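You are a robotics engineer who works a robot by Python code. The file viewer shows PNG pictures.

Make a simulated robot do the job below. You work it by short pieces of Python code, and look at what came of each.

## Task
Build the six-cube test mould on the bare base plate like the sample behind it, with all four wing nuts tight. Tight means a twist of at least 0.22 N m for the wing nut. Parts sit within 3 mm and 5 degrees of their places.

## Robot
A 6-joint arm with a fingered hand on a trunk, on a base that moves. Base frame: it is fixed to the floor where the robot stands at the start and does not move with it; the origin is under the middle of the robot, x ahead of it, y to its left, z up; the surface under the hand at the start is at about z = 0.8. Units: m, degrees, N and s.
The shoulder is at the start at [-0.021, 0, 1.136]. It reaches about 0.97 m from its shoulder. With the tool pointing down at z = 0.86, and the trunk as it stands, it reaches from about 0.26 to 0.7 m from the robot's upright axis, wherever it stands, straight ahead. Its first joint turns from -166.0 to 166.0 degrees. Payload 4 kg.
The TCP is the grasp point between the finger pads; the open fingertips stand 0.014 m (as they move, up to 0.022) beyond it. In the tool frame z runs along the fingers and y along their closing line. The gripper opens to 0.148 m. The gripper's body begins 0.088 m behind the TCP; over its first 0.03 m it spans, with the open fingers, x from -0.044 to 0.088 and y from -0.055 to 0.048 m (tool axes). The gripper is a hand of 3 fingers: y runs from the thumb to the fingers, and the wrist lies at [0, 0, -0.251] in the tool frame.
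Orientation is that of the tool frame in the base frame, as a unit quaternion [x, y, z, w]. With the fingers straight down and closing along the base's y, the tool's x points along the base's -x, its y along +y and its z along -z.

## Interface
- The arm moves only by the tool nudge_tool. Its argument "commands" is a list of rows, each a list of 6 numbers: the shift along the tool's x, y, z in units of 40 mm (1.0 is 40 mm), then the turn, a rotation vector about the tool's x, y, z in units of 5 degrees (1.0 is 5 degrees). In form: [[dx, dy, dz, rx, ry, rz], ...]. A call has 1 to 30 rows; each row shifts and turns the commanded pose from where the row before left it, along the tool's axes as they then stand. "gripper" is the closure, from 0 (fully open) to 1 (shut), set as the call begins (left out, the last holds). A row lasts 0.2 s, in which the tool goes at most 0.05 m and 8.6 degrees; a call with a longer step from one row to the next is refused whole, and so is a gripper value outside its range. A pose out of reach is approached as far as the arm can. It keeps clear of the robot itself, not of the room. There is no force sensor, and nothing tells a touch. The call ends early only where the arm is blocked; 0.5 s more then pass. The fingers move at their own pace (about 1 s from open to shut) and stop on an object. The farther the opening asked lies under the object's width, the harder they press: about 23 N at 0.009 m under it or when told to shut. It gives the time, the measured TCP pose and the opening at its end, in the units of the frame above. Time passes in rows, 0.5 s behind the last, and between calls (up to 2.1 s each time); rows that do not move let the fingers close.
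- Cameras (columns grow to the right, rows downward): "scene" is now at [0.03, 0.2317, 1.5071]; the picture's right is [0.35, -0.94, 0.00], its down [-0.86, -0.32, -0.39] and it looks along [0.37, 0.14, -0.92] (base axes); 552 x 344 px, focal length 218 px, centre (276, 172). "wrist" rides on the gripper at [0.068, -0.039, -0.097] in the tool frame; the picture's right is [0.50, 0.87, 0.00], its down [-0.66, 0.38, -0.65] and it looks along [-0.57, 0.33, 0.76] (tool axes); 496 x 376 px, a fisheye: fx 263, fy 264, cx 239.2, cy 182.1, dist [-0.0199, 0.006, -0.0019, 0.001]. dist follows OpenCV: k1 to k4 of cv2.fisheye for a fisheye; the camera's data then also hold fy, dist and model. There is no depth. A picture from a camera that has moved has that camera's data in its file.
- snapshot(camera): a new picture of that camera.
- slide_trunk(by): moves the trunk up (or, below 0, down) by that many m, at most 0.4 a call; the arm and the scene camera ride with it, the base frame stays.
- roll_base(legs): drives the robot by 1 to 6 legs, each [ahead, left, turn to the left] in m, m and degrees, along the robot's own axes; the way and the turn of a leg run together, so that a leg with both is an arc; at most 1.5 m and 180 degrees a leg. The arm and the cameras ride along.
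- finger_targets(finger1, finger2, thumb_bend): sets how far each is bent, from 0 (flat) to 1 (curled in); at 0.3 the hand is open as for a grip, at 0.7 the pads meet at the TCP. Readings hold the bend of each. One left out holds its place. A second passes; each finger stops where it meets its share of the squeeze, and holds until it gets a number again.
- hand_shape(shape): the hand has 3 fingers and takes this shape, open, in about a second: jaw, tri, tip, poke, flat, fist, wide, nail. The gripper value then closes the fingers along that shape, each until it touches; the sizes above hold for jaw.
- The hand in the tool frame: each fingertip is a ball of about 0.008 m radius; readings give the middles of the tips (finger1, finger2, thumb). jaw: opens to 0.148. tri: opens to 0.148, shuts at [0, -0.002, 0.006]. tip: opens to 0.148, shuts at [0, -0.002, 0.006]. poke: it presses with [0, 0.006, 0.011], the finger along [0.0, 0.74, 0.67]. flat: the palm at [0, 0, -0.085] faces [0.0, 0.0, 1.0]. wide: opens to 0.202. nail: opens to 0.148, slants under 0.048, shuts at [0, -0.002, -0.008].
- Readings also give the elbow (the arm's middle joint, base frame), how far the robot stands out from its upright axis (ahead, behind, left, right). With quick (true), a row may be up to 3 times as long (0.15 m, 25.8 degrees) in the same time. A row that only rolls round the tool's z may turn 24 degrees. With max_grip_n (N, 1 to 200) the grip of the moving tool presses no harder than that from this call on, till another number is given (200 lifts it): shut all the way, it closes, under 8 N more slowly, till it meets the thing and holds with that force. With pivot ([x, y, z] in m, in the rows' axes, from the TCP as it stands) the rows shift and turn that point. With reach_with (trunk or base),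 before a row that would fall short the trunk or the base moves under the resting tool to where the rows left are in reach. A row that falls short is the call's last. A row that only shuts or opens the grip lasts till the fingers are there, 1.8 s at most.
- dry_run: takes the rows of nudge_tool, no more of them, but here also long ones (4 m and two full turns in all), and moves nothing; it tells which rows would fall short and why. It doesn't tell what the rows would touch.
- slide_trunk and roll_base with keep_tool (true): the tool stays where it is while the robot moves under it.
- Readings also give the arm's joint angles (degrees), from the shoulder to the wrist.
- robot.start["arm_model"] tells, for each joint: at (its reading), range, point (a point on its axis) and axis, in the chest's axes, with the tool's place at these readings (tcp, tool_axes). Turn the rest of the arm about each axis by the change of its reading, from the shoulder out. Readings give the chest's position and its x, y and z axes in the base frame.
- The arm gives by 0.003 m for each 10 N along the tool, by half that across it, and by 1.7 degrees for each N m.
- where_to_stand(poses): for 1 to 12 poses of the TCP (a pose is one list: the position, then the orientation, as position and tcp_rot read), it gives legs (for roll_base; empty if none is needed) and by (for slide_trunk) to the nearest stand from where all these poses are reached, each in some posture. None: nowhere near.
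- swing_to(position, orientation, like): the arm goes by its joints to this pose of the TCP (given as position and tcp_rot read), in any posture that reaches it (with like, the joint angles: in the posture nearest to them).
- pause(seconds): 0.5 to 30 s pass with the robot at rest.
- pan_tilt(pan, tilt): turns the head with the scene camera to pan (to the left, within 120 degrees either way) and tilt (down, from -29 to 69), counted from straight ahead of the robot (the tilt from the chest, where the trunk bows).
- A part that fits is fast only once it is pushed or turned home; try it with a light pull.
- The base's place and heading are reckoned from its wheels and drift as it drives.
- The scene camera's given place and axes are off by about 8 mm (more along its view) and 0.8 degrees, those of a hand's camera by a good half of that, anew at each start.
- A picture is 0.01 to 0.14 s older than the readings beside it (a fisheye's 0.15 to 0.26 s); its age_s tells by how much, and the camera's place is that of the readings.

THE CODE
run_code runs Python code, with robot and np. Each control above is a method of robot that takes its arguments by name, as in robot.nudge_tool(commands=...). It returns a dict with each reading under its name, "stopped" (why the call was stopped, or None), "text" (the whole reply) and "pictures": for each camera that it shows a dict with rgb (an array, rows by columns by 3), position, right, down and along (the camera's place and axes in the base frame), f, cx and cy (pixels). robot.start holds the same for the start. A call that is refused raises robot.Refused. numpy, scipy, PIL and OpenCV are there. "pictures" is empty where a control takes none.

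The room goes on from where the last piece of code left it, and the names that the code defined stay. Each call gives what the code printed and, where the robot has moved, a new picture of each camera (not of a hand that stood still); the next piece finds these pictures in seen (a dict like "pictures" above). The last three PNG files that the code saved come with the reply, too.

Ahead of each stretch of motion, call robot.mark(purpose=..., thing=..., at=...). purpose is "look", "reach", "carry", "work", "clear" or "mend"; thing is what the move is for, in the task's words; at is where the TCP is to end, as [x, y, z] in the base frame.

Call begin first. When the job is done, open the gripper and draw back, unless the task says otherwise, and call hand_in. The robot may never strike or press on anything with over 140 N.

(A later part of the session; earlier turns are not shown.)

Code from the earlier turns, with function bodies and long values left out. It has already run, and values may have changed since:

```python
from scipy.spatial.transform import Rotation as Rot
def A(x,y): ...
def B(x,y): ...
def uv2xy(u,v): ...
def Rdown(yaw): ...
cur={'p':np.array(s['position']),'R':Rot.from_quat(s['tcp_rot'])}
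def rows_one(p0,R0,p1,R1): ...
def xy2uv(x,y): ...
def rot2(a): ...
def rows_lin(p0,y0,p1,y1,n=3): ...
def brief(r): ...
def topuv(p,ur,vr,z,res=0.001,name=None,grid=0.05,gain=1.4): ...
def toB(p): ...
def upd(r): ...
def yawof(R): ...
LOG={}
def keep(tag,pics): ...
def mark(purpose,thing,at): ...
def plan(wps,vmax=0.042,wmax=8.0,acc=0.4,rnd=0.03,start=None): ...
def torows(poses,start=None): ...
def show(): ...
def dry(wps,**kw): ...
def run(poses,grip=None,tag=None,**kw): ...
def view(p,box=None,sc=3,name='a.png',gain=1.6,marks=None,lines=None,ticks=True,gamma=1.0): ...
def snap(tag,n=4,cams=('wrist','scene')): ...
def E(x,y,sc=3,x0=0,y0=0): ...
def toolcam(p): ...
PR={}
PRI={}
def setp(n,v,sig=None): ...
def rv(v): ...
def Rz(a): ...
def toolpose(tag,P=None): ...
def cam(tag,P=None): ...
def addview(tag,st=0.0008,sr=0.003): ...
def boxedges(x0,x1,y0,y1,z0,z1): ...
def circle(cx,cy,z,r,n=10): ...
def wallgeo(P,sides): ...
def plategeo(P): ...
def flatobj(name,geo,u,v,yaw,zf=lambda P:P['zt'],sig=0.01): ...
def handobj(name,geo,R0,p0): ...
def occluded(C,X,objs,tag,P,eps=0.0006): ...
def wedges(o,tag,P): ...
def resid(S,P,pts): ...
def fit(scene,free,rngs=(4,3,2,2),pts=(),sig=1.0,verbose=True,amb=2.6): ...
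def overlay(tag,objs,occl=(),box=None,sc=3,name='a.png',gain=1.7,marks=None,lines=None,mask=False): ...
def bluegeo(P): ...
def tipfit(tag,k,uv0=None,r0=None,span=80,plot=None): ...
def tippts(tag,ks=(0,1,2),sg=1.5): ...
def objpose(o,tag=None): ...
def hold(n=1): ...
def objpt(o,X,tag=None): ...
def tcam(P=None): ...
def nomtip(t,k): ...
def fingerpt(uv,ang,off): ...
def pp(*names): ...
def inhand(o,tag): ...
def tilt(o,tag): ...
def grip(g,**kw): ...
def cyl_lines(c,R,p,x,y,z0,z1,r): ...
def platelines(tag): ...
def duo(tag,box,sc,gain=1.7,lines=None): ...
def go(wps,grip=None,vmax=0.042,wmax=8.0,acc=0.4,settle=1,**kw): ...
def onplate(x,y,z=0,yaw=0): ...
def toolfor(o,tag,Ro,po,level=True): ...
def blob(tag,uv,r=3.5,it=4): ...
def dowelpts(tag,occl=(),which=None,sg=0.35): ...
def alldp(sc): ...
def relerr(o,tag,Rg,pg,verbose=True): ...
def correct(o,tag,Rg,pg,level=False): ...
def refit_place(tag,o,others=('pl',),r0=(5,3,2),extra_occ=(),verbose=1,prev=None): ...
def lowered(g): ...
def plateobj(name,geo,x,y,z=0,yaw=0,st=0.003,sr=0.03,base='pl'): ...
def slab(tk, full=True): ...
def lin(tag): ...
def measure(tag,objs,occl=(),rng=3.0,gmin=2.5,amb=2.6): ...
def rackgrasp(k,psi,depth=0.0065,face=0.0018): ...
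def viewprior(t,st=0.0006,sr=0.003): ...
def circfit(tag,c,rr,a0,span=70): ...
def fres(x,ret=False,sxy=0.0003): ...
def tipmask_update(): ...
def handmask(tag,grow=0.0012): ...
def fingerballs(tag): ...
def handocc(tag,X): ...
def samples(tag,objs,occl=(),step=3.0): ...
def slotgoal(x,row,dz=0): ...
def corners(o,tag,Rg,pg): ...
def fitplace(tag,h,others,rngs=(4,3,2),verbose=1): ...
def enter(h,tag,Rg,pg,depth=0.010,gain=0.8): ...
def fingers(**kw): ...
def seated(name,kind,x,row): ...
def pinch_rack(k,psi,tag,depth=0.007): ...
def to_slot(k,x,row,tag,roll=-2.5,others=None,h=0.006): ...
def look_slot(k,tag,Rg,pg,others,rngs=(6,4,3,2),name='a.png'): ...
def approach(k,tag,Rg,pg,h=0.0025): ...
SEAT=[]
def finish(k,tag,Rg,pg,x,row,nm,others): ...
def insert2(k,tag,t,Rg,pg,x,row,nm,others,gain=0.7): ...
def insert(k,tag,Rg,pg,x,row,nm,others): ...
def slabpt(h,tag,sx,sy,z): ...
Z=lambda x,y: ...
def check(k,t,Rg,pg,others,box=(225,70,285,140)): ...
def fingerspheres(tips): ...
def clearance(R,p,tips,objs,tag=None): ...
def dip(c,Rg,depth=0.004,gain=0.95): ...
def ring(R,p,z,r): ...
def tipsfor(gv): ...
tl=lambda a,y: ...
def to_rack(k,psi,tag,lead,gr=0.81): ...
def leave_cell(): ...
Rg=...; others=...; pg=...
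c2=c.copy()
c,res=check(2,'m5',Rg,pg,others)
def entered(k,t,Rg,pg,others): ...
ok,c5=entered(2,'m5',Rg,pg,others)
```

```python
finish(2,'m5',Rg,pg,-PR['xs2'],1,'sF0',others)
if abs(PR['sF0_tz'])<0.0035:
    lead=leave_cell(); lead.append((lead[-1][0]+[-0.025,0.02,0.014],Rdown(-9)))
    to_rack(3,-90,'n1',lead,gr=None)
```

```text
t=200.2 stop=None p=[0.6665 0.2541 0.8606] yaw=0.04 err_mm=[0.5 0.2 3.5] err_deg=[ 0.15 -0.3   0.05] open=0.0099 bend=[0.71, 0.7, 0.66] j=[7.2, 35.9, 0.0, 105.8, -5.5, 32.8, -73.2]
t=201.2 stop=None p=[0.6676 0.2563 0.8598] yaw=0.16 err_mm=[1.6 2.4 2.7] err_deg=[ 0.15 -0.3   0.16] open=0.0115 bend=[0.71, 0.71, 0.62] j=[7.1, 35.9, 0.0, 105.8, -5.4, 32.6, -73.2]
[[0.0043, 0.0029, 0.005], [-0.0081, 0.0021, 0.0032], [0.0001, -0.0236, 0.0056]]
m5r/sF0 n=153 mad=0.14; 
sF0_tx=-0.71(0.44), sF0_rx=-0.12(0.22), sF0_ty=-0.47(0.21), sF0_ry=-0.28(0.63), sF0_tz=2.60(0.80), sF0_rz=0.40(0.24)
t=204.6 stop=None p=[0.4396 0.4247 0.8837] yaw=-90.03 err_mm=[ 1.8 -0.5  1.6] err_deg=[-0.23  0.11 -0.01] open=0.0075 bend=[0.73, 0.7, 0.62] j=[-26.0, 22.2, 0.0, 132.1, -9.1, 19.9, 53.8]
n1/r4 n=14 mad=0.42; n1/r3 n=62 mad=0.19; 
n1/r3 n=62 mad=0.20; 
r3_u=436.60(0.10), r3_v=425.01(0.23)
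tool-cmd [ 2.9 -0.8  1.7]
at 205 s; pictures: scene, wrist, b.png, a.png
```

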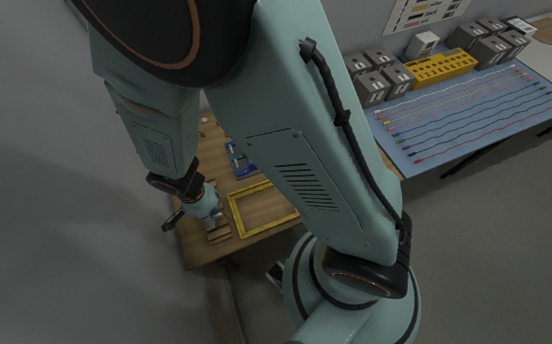

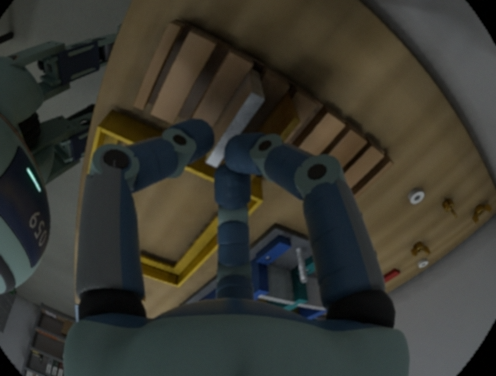

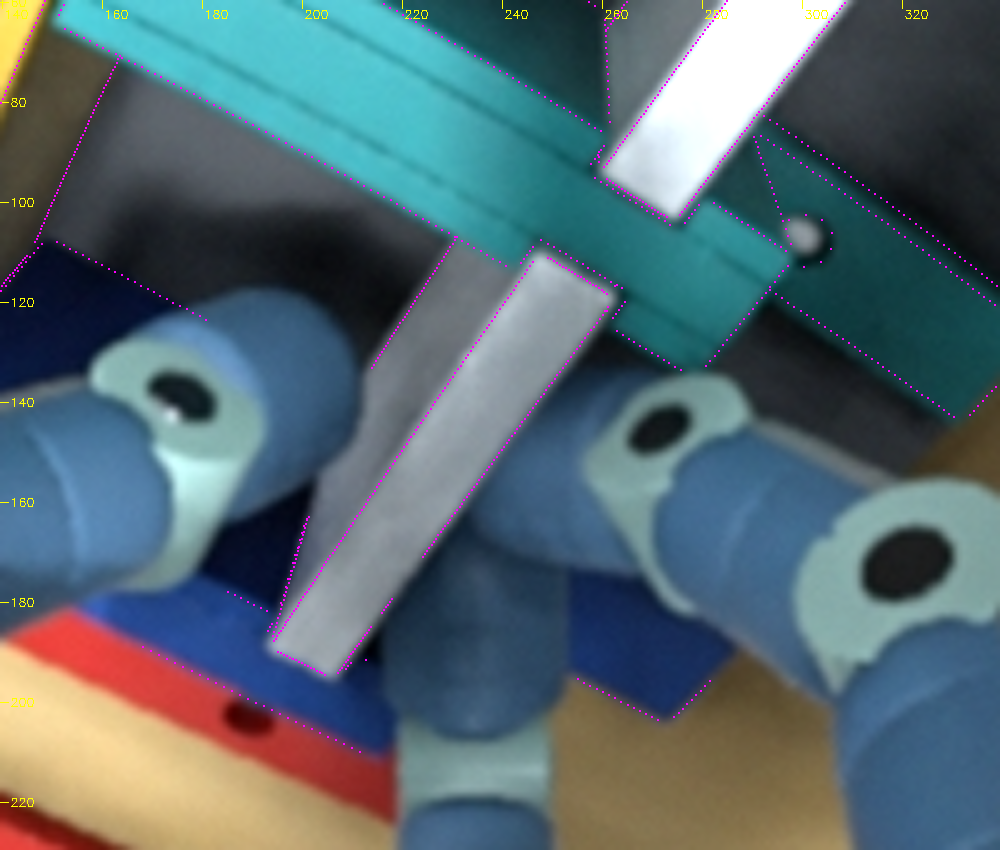

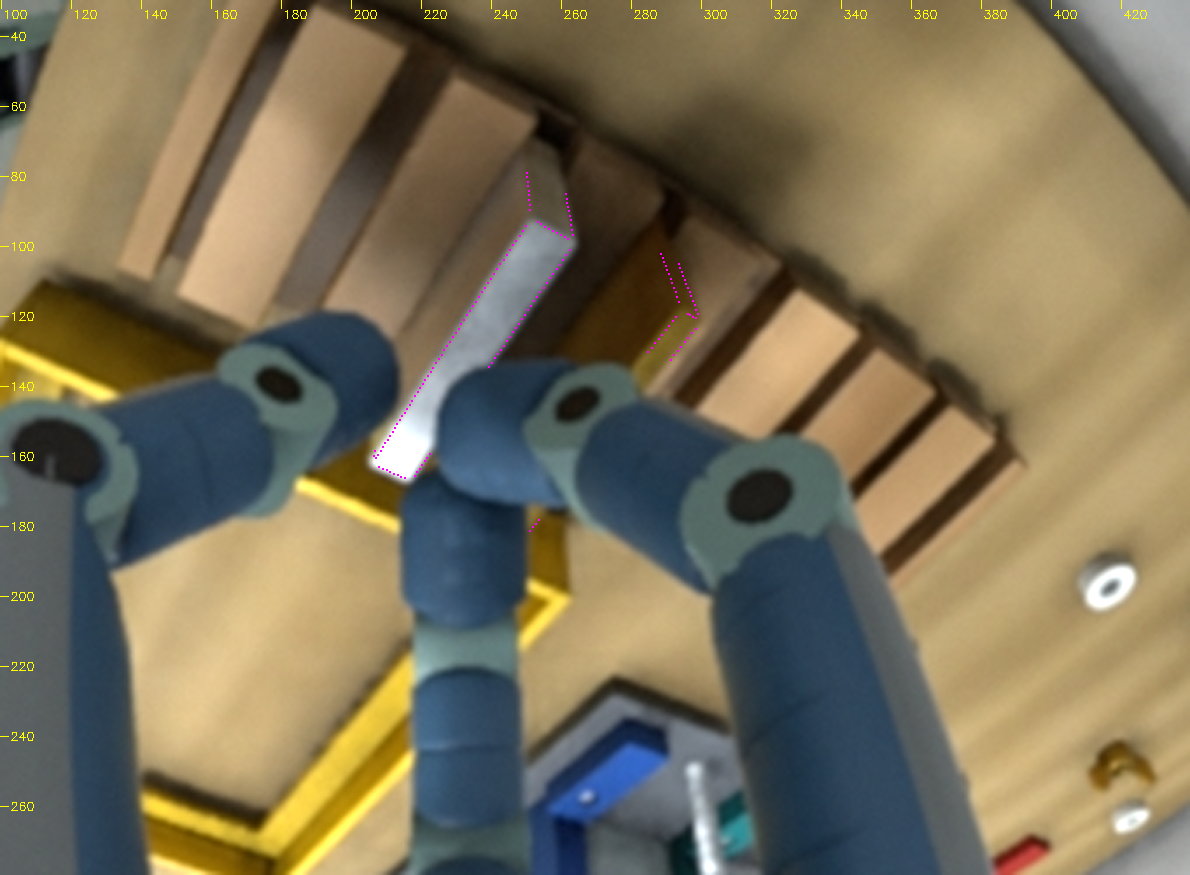

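```python
PR['sF0_tz']=0; 
for k in 'xyz': PRI['sF0_t'+k]=(0,0.001)
pinch_rack(3,-90,'n1',depth=0.007)
snap('n2'); view(LOG['n2']['wrist'],box=(140,40,400,260),sc=4,gain=2.4,name='c.png')
if 0.007<cur['r']['opening']<0.0125:
    Rg,pg=to_slot(3,PR['xs2'],1,'n3',roll=-3.7,h=0.006)
    others=['wN','wM','wF']+SEAT
    fit({'n3':(others,['h3'])},['n3_'],rngs=(6,4,3,2),verbose=1)
    overlay('n3',['h3']+others,name='b.png',box=(100,0,480,280),sc=3,gain=2.5)
    look_slot(3,'n3',Rg,pg,others)
```

```text
t=206.4 stop=None p=[0.4366 0.4244 0.8538] yaw=-89.94 err_mm=[ 0.6 -1.4  0.6] err_deg=[-0.31  0.19  0.14] open=0.0274 bend=[0.62, 0.62, 0.63] j=[-26.2, 26.9, 0.0, 132.0, -11.6, 15.3, 56.7]
[[0.0193, 0.0101, 0.0054], [-0.0195, 0.0113, 0.0059], [0.0001, -0.0216, 0.006]]
t=208.3 stop=None p=[0.4371 0.4252 0.8542] yaw=-89.94 err_mm=[ 1.1 -0.6  1. ] err_deg=[-0.23  0.11  0.14] open=0.0099 bend=[0.71, 0.7, 0.67] j=[-26.2, 26.9, 0.0, 132.1, -11.7, 15.2, 56.7]
[[0.004, 0.0057, 0.0046], [-0.0087, 0.0067, 0.0029], [-0.0002, -0.0135, 0.007]]
t=212.2 stop=None p=[0.6651 0.0842 0.916 ] yaw=-1.47 err_mm=[ 2.4 -1.4  1.7] err_deg=[ 0.   -0.13  0.18] open=0.0102 bend=[0.71, 0.7, 0.66] j=[27.5, 29.1, 0.0, 107.9, -0.9, 36.3, -95.8]
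[[0.0044, 0.0057, 0.0049], [-0.0083, 0.005, 0.0041], [0.0004, -0.0155, 0.006]]
n3/wN n=185 mad=0.19; n3/wM n=312 mad=0.45; n3/wF n=105 mad=0.24; n3/sN0 n=105 mad=0.44; n3/sN1 n=111 mad=0.57; n3/sN2 n=133 mad=0.32; n3/sN3 n=137 mad=0.13; n3/sF1 n=48 mad=0.32; n3/sF0 n=82 mad=0.37; 
n3/h3 n=195 mad=0.13; 
h3_tx=-0.78(0.29), h3_ty=-5.69(0.20), h3_tz=-2.72(0.53), h3_rx=-3.63(0.17), h3_ry=1.40(0.39), h3_rz=0.77(0.26)
off goal (mm) [ 2.36  1.38 59.45] yaw,pitch,roll [-0.75  1.52 -0.22] | in hand [-0.8 -5.7 -2.7]
bottom ends off (mm) [[1.05, 1.57, 10.52], [1.02, 0.84, 9.02]]
at 212 s; pictures: scene, wrist, c.png, b.png, a.png
```

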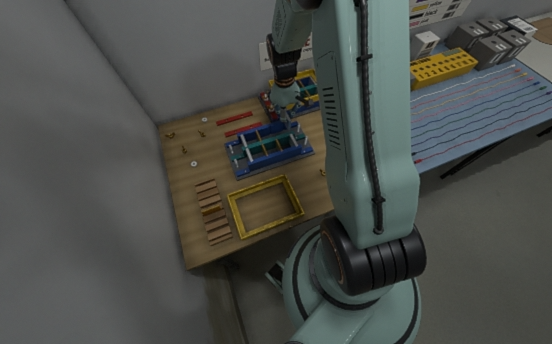

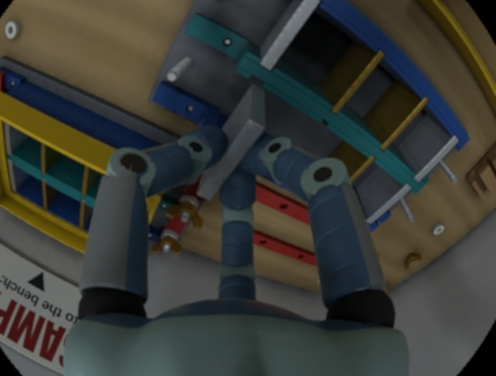

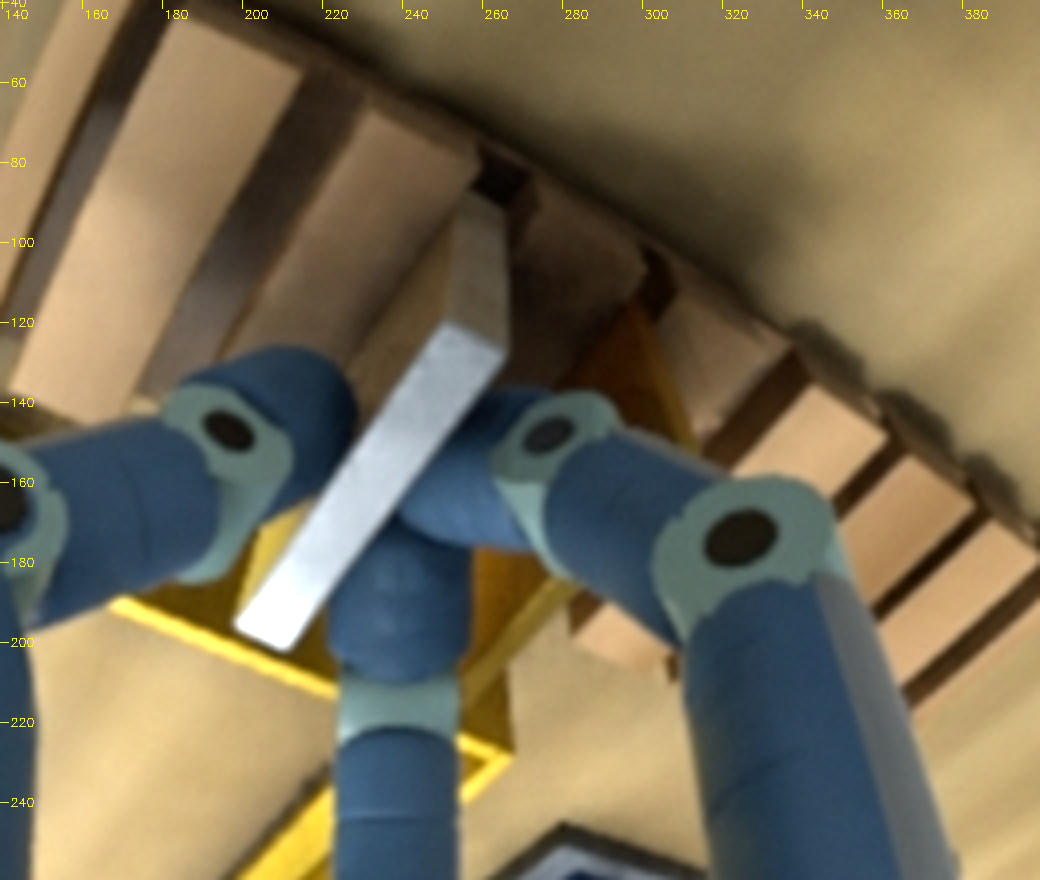

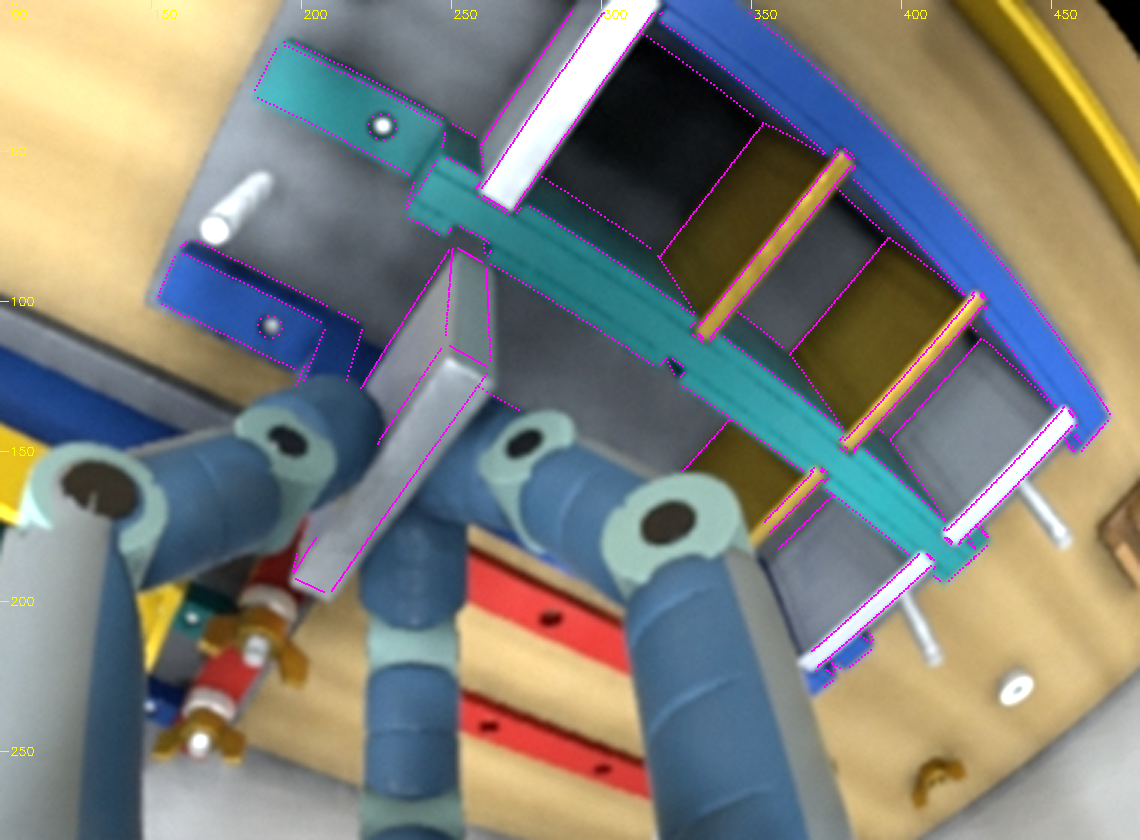

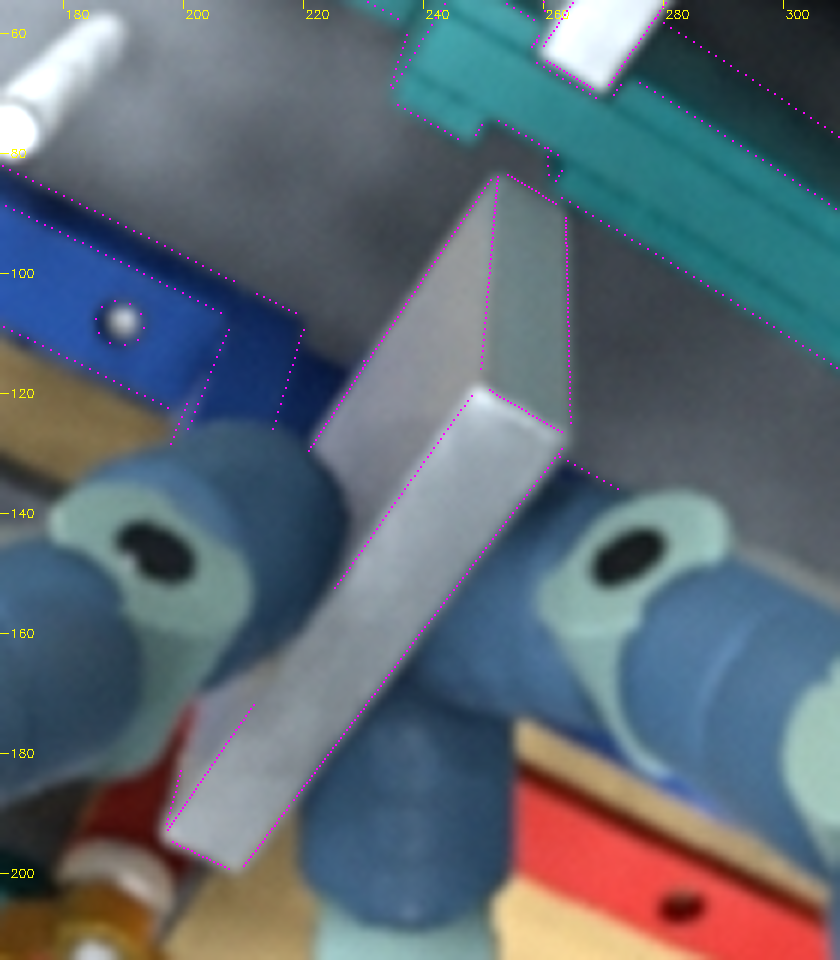

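```python
approach(3,'n3',Rg,pg,h=0.0025)
c,res=check(3,'n4',Rg,pg,others)
```

```text
t=213.5 stop=None p=[0.6622 0.0843 0.9084] yaw=-0.82 err_mm=[ 2. -0.  1.] err_deg=[0.01 0.02 0.16] open=0.0102 bend=[0.71, 0.7, 0.66] j=[27.9, 29.0, 0.0, 109.9, -0.1, 33.0, -97.5]
in-hand residual 0.35
bottom ends off (mm) [[0.18, -0.23, 2.62], [0.18, -0.15, 2.83]]
at 214 s; pictures: scene, wrist, a.png, b.png
```

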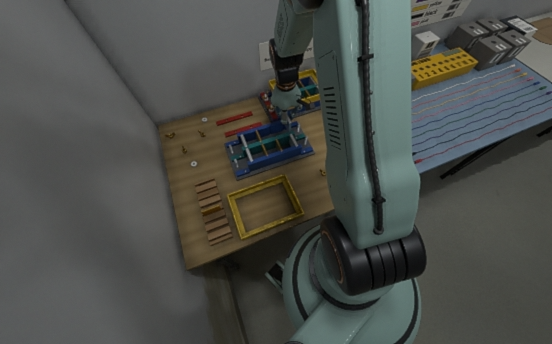

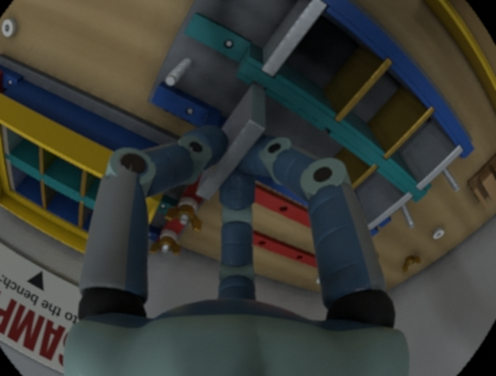

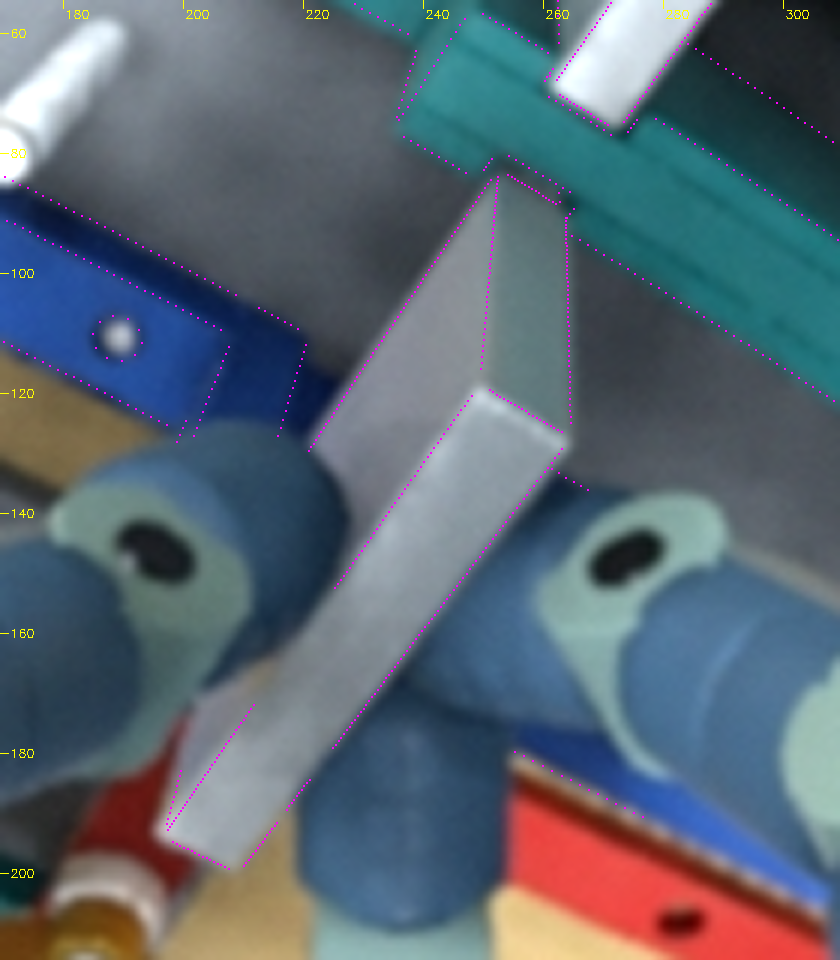

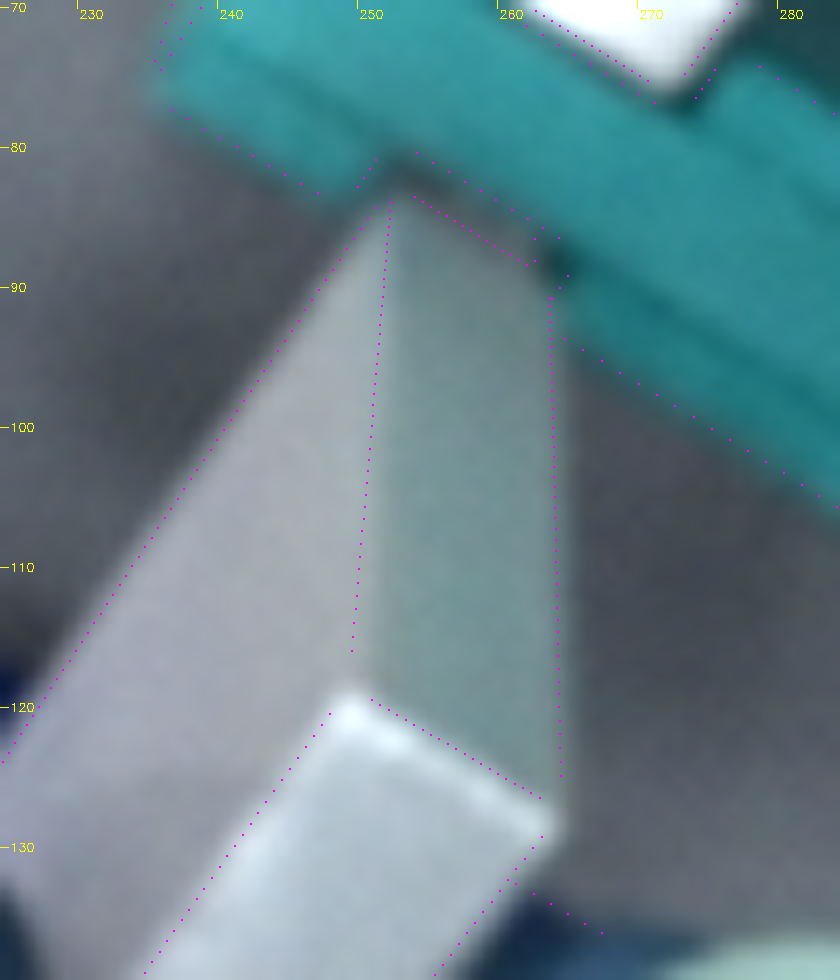

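```python
dip(c,Rg,depth=0.005,gain=0.6)
c,res=check(3,'n5',Rg,pg,others)
ok,c5=entered(3,'n5',Rg,pg,others); print(ok)
if ok:
    finish(3,'n5',Rg,pg,PR['xs2'],1,'sF3',others)
    if abs(PR['sF3_tz'])<0.0035:
        lead=leave_cell(); lead.append((lead[-1][0]+[-0.02,0.025,0.014],Rdown(-9)))
        to_rack(4,-90,'o1',lead,gr=None)
```

```text
t=215.4 stop=None p=[0.6623 0.0838 0.9007] yaw=-0.82 err_mm=[ 2.2 -0.6  1. ] err_deg=[0.01 0.02 0.16] open=0.0103 bend=[0.71, 0.7, 0.66] j=[27.8, 29.9, 0.0, 109.9, -0.1, 32.1, -97.4]
in-hand residual 0.47
bottom ends off (mm) [[0.06, 0.3, -4.81], [0.06, 0.34, -4.61]]
n5/h3 n=184 mad=0.13; 
h3_tx=-1.02(0.36), h3_ty=-5.75(0.24), h3_tz=-2.60(0.64), h3_rx=-3.37(0.19), h3_ry=2.73(0.49), h3_rz=1.24(0.31)
bottom ends off (mm) [[-0.83, 0.26, -4.27], [-0.84, -0.21, -5.35]]
turned in hand 1.44
True
t=217.0 stop=None p=[0.6622 0.0838 0.8597] yaw=-0.82 err_mm=[ 2.2 -0.4  2.8] err_deg=[0.01 0.02 0.16] open=0.0103 bend=[0.71, 0.7, 0.66] j=[27.5, 34.9, 0.0, 109.9, -0.2, 27.1, -97.0]
t=218.1 stop=None p=[0.6623 0.0851 0.8597] yaw=-0.82 err_mm=[2.2 0.8 2.8] err_deg=[0.13 0.01 0.16] open=0.0111 bend=[0.71, 0.7, 0.62] j=[27.4, 35.0, 0.0, 109.8, 0.0, 27.1, -97.2]
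[[0.004, 0.0033, 0.0043], [-0.0096, 0.003, 0.0032], [-0.0003, -0.0216, 0.0062]]
n5r/sF3 n=150 mad=0.16; 
sF3_tx=-0.45(0.52), sF3_rx=-0.09(0.24), sF3_ty=-0.42(0.23), sF3_ry=-0.08(0.61), sF3_tz=2.74(0.81), sF3_rz=0.28(0.25)
t=221.6 stop=None p=[0.463  0.4241 0.8848] yaw=-90.03 err_mm=[-0.9 -0.4  2.7] err_deg=[-0.18 -0.14  0.3 ] open=0.0081 bend=[0.72, 0.7, 0.62] j=[-23.5, 23.3, 0.0, 129.1, -8.3, 21.6, 50.6]
o1/r4 n=51 mad=0.33; 
o1/r4 n=52 mad=0.33; 
r4_u=464.56(0.17), r4_v=424.72(0.62)
tool-cmd [ 0.8 -0.8  3.3]
at 222 s; pictures: scene, wrist, b.png, a.png
```

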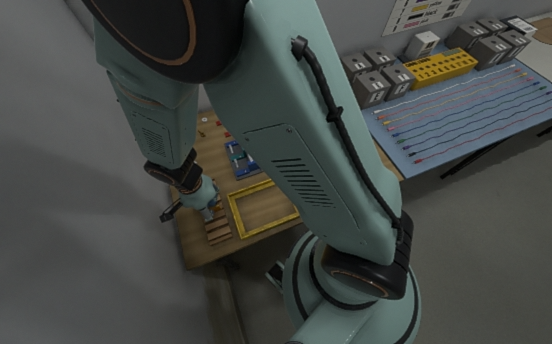

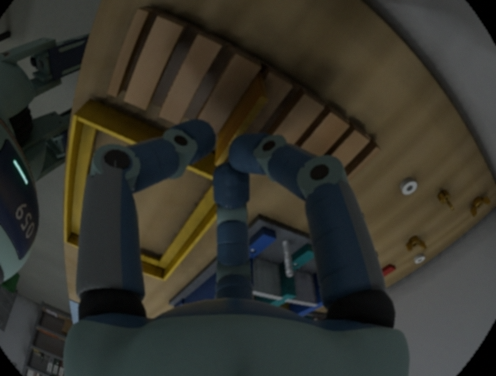

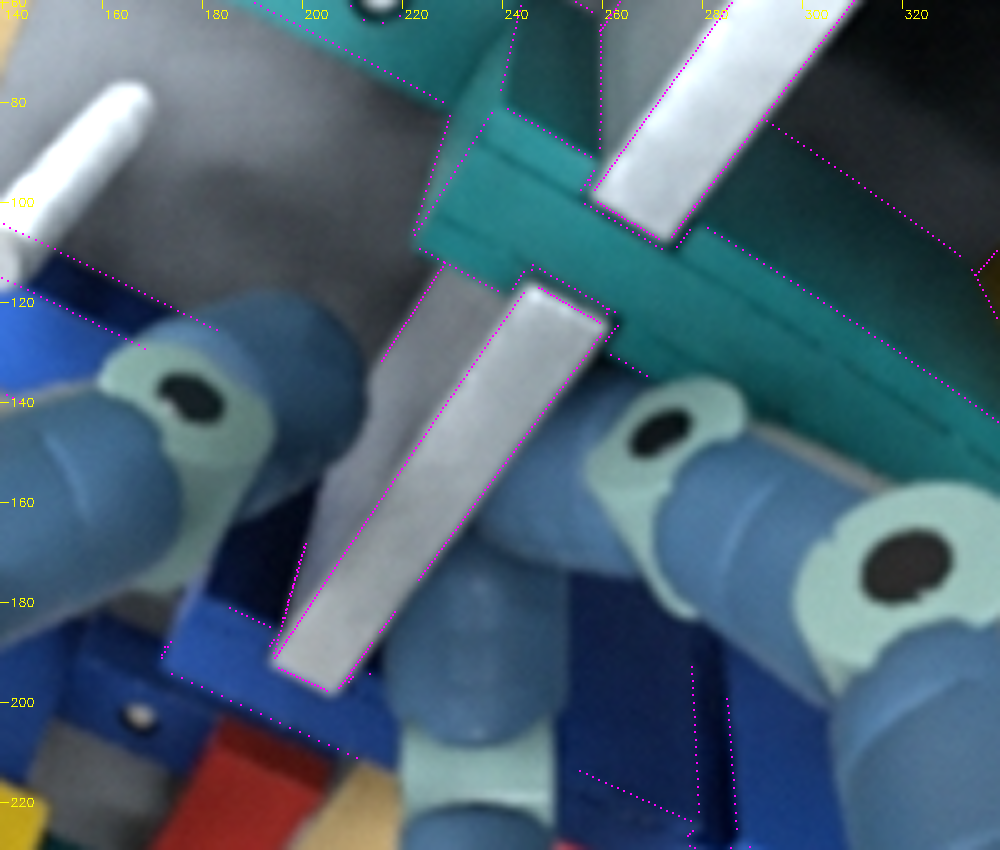

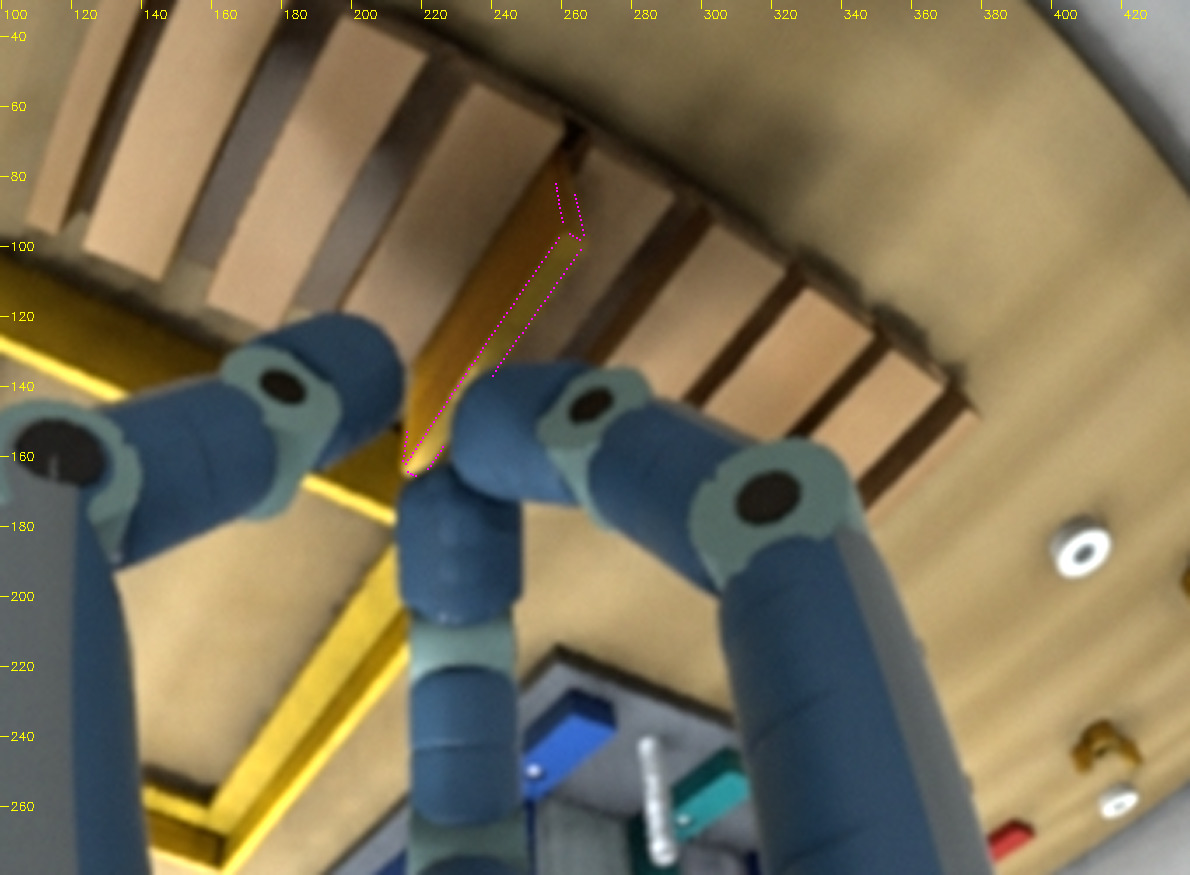

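```python
PR['sF3_tz']=0
for k in 'xyz': PRI['sF3_t'+k]=(0,0.001)
pinch_rack(4,-90,'o1',depth=0.007)
snap('o2'); view(LOG['o2']['wrist'],box=(140,40,400,260),sc=4,gain=2.4,name='c.png')
if 0.002<cur['r']['opening']<0.0075:
    Rg,pg=to_slot(4,PR['xs1'],1,'o3',roll=-3.7,h=0.006)
    others=['wN','wM','wF']+SEAT
    fit({'o3':(others,['h4'])},['o3_'],rngs=(6,4,3,2),verbose=1)
    overlay('o3',['h4']+others,name='b.png',box=(100,0,480,280),sc=3,gain=2.5)
    look_slot(4,'o3',Rg,pg,others)
```

```text
t=223.3 stop=None p=[0.4657 0.4249 0.8545] yaw=-90.03 err_mm=[ 1.7 -0.6  2.9] err_deg=[-0.18 -0.14  0.44] open=0.0290 bend=[0.63, 0.63, 0.62] j=[-23.2, 28.1, 0.0, 128.5, -10.0, 17.4, 52.1]
[[0.0187, 0.0108, 0.0059], [-0.0186, 0.0104, 0.0059], [-0.0003, -0.0216, 0.0062]]
t=225.5 stop=None p=[0.4654 0.4248 0.8544] yaw=-90.03 err_mm=[ 1.3 -0.7  2.8] err_deg=[-0.18 -0.14  0.44] open=0.0044 bend=[0.7, 0.7, 0.69] j=[-23.2, 28.1, 0.0, 128.5, -10.0, 17.3, 52.1]
[[0.0052, 0.0052, 0.0046], [-0.0065, 0.005, 0.0038], [-0.0001, -0.0105, 0.006]]
t=229.2 stop=None p=[0.6653 0.1401 0.9173] yaw=-1.59 err_mm=[ 1.7 -0.4  2.9] err_deg=[-0.01 -0.24  0.06] open=0.0045 bend=[0.71, 0.7, 0.69] j=[21.0, 28.2, 0.0, 108.9, -2.0, 36.3, -88.4]
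[[0.0052, 0.0052, 0.0046], [-0.0065, 0.005, 0.0038], [-0.0001, -0.0105, 0.006]]
o3/wN n=160 mad=0.19; o3/wM n=313 mad=0.27; o3/wF n=162 mad=0.25; o3/sN0 n=113 mad=0.29; o3/sN1 n=133 mad=0.31; o3/sN2 n=141 mad=0.56; o3/sN3 n=55 mad=0.54; o3/sF1 n=56 mad=0.18; o3/sF0 n=46 mad=0.38; o3/sF3 n=144 mad=0.21; 
o3/h4 n=163 mad=0.21; 
h4_tx=0.09(0.66), h4_ty=-3.12(0.59), h4_tz=-2.07(1.61), h4_rx=-4.04(0.31), h4_ry=0.77(0.61), h4_rz=-0.53(0.41)
off goal (mm) [ 0.92  0.92 59.08] yaw,pitch,roll [0.6  0.69 0.31] | in hand [ 0.1 -3.1 -2.1]
bottom ends off (mm) [[0.32, 0.89, 9.72], [0.32, 1.48, 9.05]]
at 229 s; pictures: scene, wrist, c.png, b.png, a.png
```

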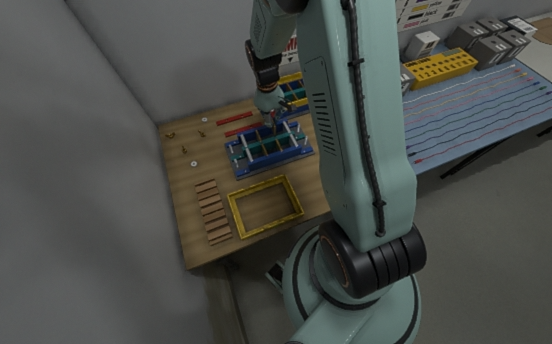

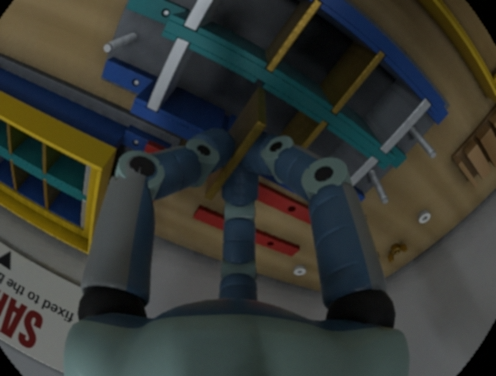

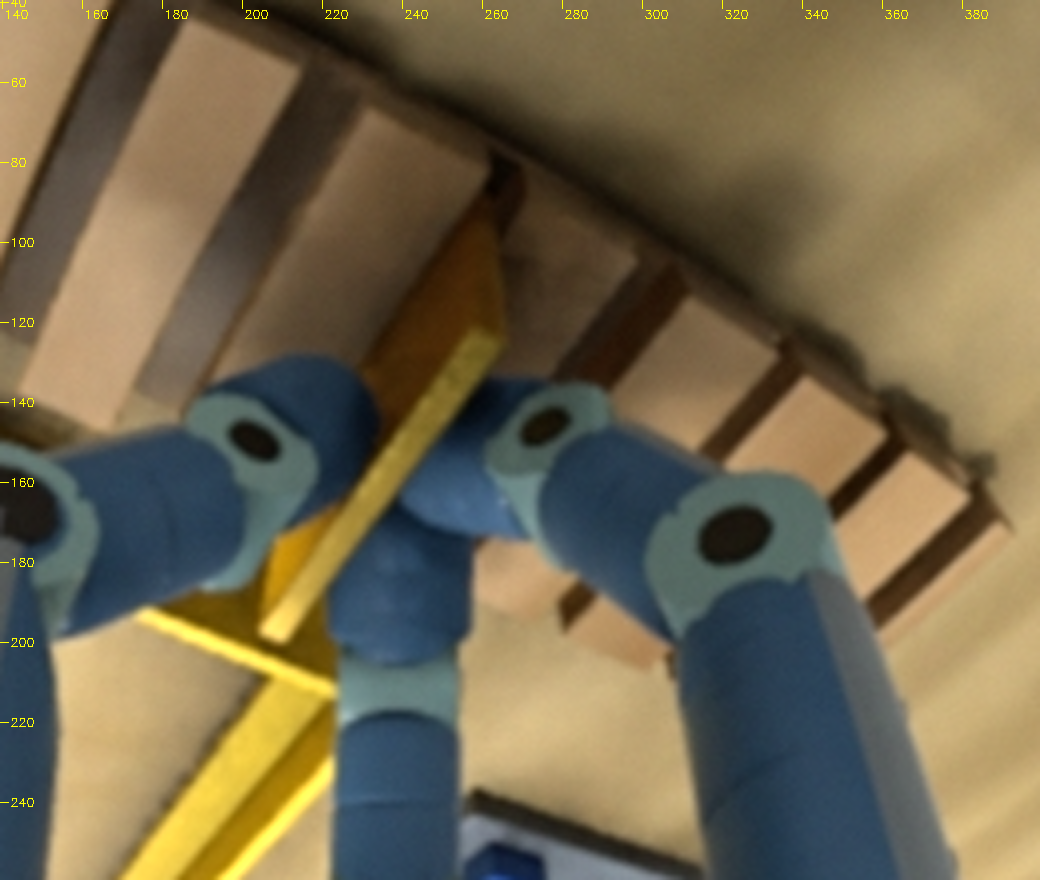

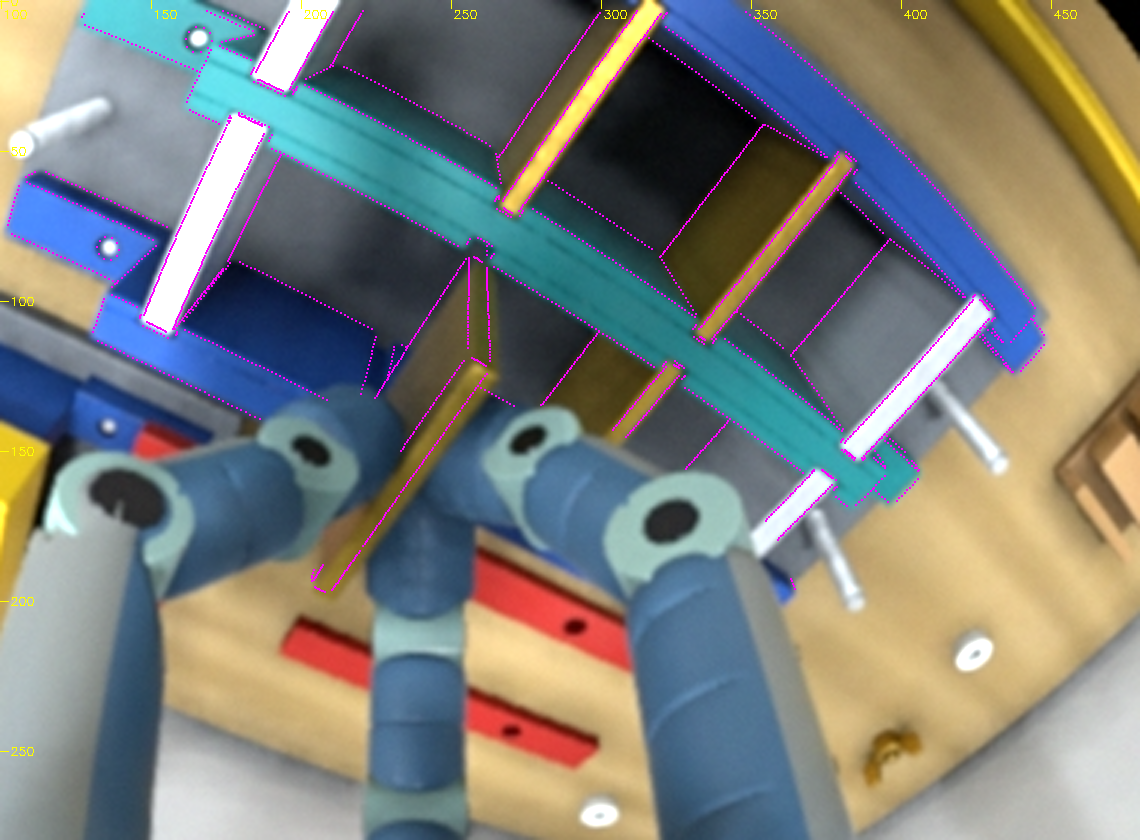

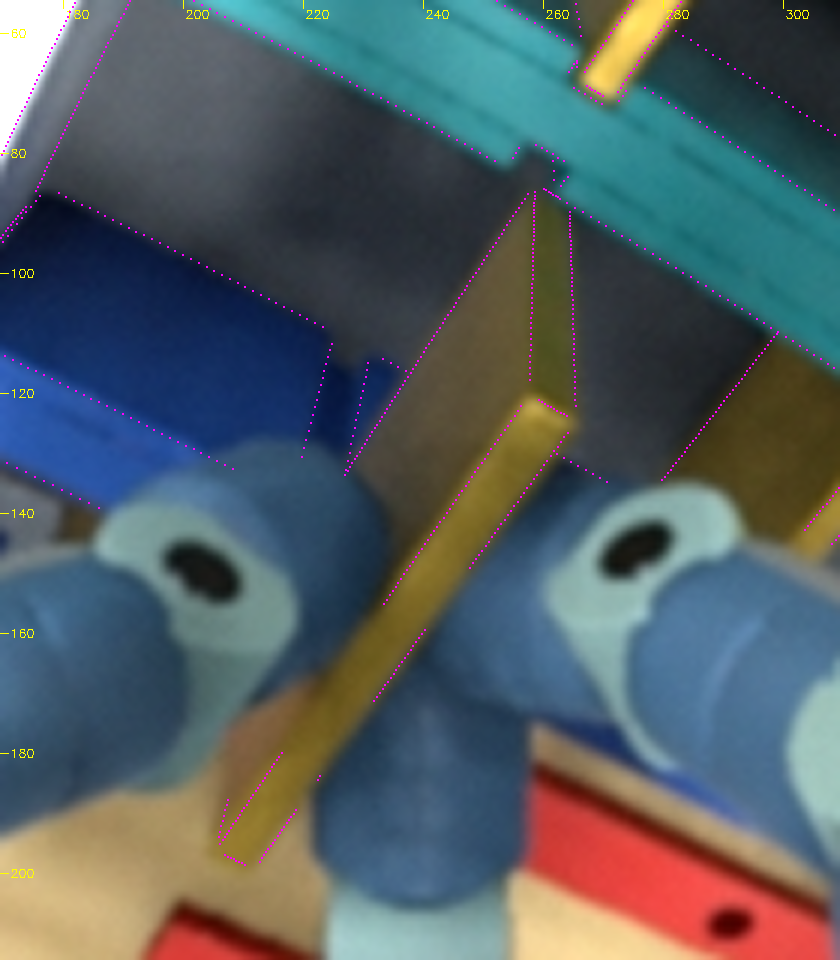

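```python
approach(4,'o3',Rg,pg,h=0.0025)
c,res=check(4,'o4',Rg,pg,others)
```

```text
t=230.5 stop=None p=[0.6641 0.1388 0.9097] yaw=-2.18 err_mm=[ 1.4 -0.8  1.9] err_deg=[ 0.15 -0.02  0.1 ] open=0.0045 bend=[0.71, 0.7, 0.69] j=[20.9, 28.7, 0.0, 109.6, -2.5, 34.6, -87.3]
in-hand residual 0.24
bottom ends off (mm) [[-0.22, 0.73, 2.86], [-0.22, 0.7, 2.78]]
at 231 s; pictures: scene, wrist, a.png, b.png
```

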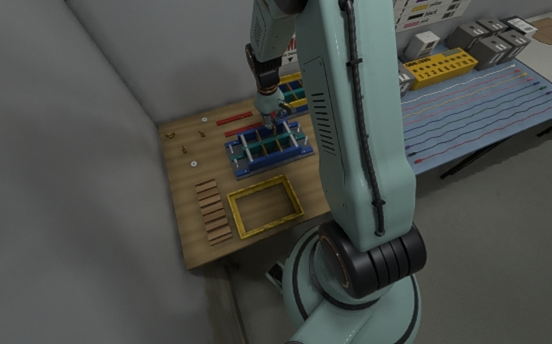

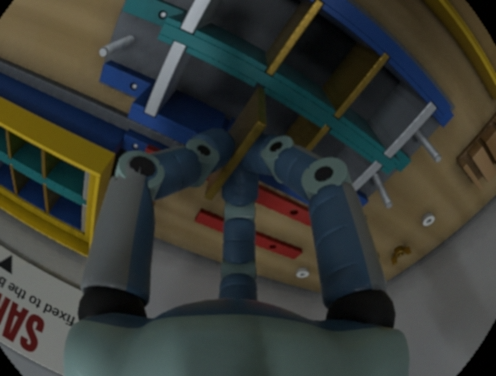

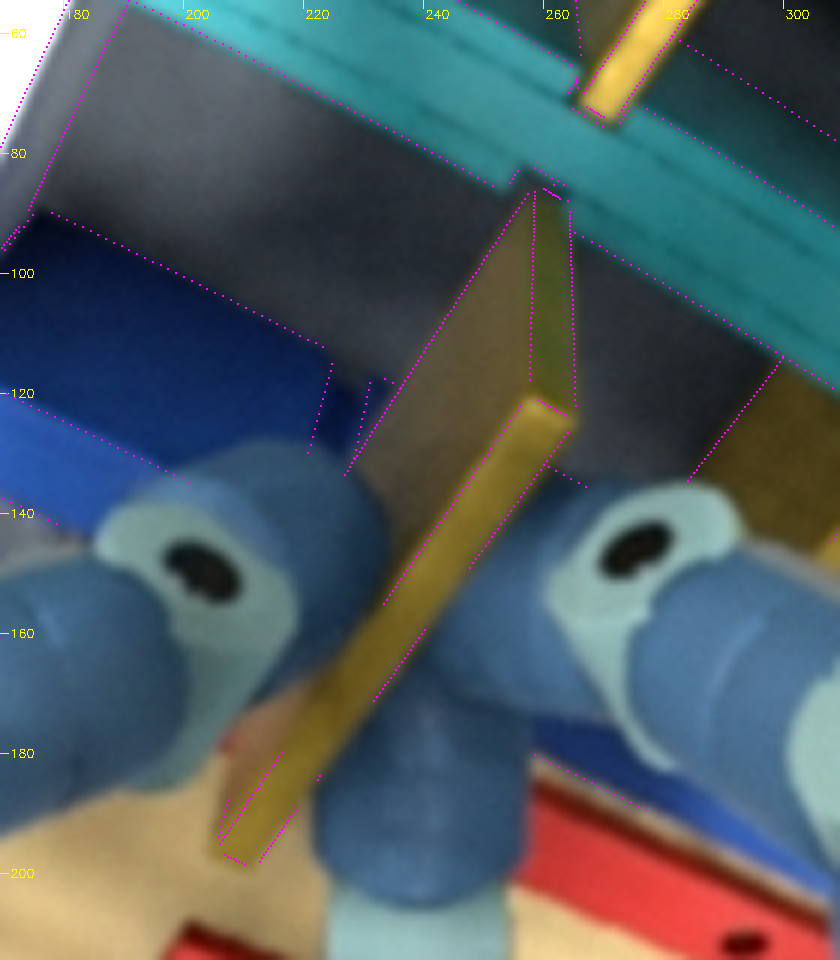

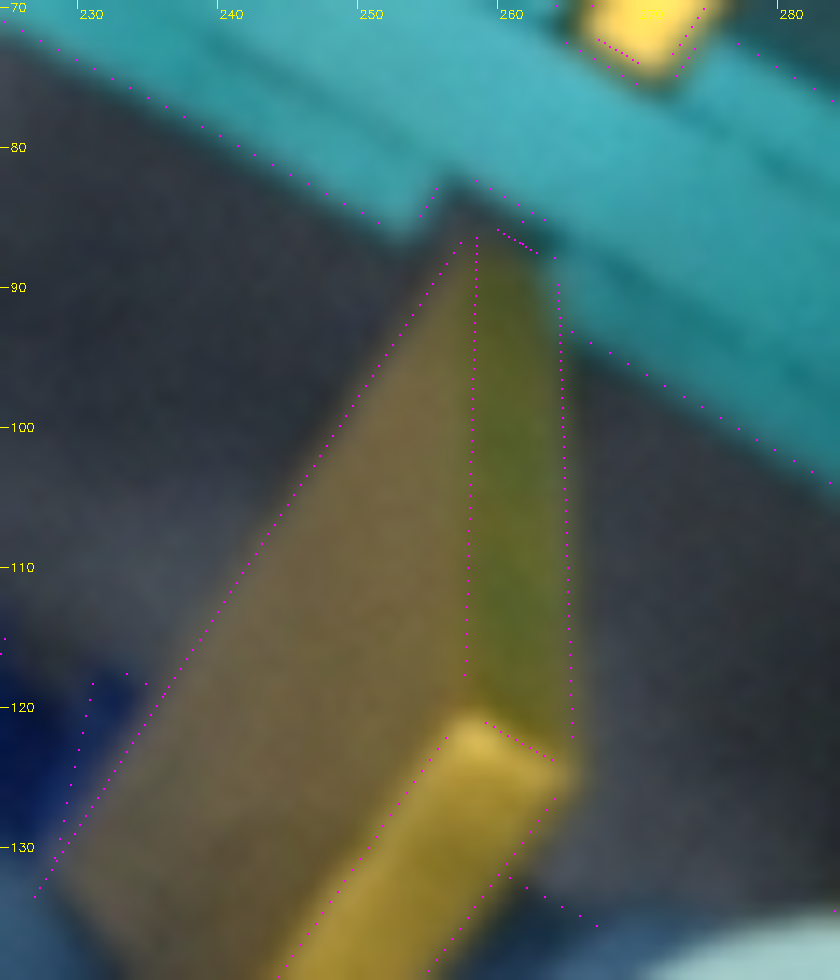

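```python
c2=c.copy(); c2[:,0]+=0.0004
dip(c2,Rg,depth=0.005,gain=1.0)
c,res=check(4,'o5',Rg,pg,others)
ok,c5=entered(4,'o5',Rg,pg,others); print(ok)
if ok: finish(4,'o5',Rg,pg,PR['xs1'],1,'sF2',others)
```

```text
t=232.4 stop=None p=[0.6646 0.1402 0.9038] yaw=-2.18 err_mm=[2.1 1.2 3.8] err_deg=[ 0.15 -0.02  0.1 ] open=0.0046 bend=[0.71, 0.71, 0.69] j=[20.9, 29.5, 0.0, 109.6, -2.6, 33.8, -87.2]
in-hand residual 0.7
bottom ends off (mm) [[0.35, 0.45, -3.69], [0.35, 0.4, -3.64]]
o5/h4 n=129 mad=0.26; 
h4_tx=1.22(0.71), h4_ty=-2.78(0.61), h4_tz=-0.99(1.78), h4_rx=-3.51(0.34), h4_ry=0.06(0.90), h4_rz=-1.35(0.62)
bottom ends off (mm) [[-0.16, -0.15, -5.13], [-0.17, 0.64, -4.42]]
turned in hand 1.21
True
t=234.3 stop=None p=[0.6641 0.1393 0.8622] yaw=-2.18 err_mm=[1.2 0.7 6. ] err_deg=[ 0.15 -0.02  0.1 ] open=0.0054 bend=[0.71, 0.71, 0.69] j=[20.7, 34.5, 0.0, 109.3, -3.1, 29.2, -86.5]
t=235.3 stop=None p=[0.6647 0.1406 0.8601] yaw=-2.18 err_mm=[1.8 2.  3.9] err_deg=[ 0.15 -0.02  0.1 ] open=0.0111 bend=[0.71, 0.71, 0.62] j=[20.6, 34.8, 0.0, 109.4, -2.9, 28.7, -86.4]
[[0.0051, 0.003, 0.0037], [-0.0063, 0.0033, 0.0027], [-0.0001, -0.0228, 0.0058]]
o5r/sF2 n=69 mad=0.73; 
sF2_tx=-1.91(0.73), sF2_rx=0.67(0.56), sF2_ty=1.84(0.46), sF2_ry=-0.23(0.79), sF2_tz=-0.28(1.71), sF2_rz=0.37(0.55)
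at 235 s; pictures: scene, wrist, a.png, b.png
```

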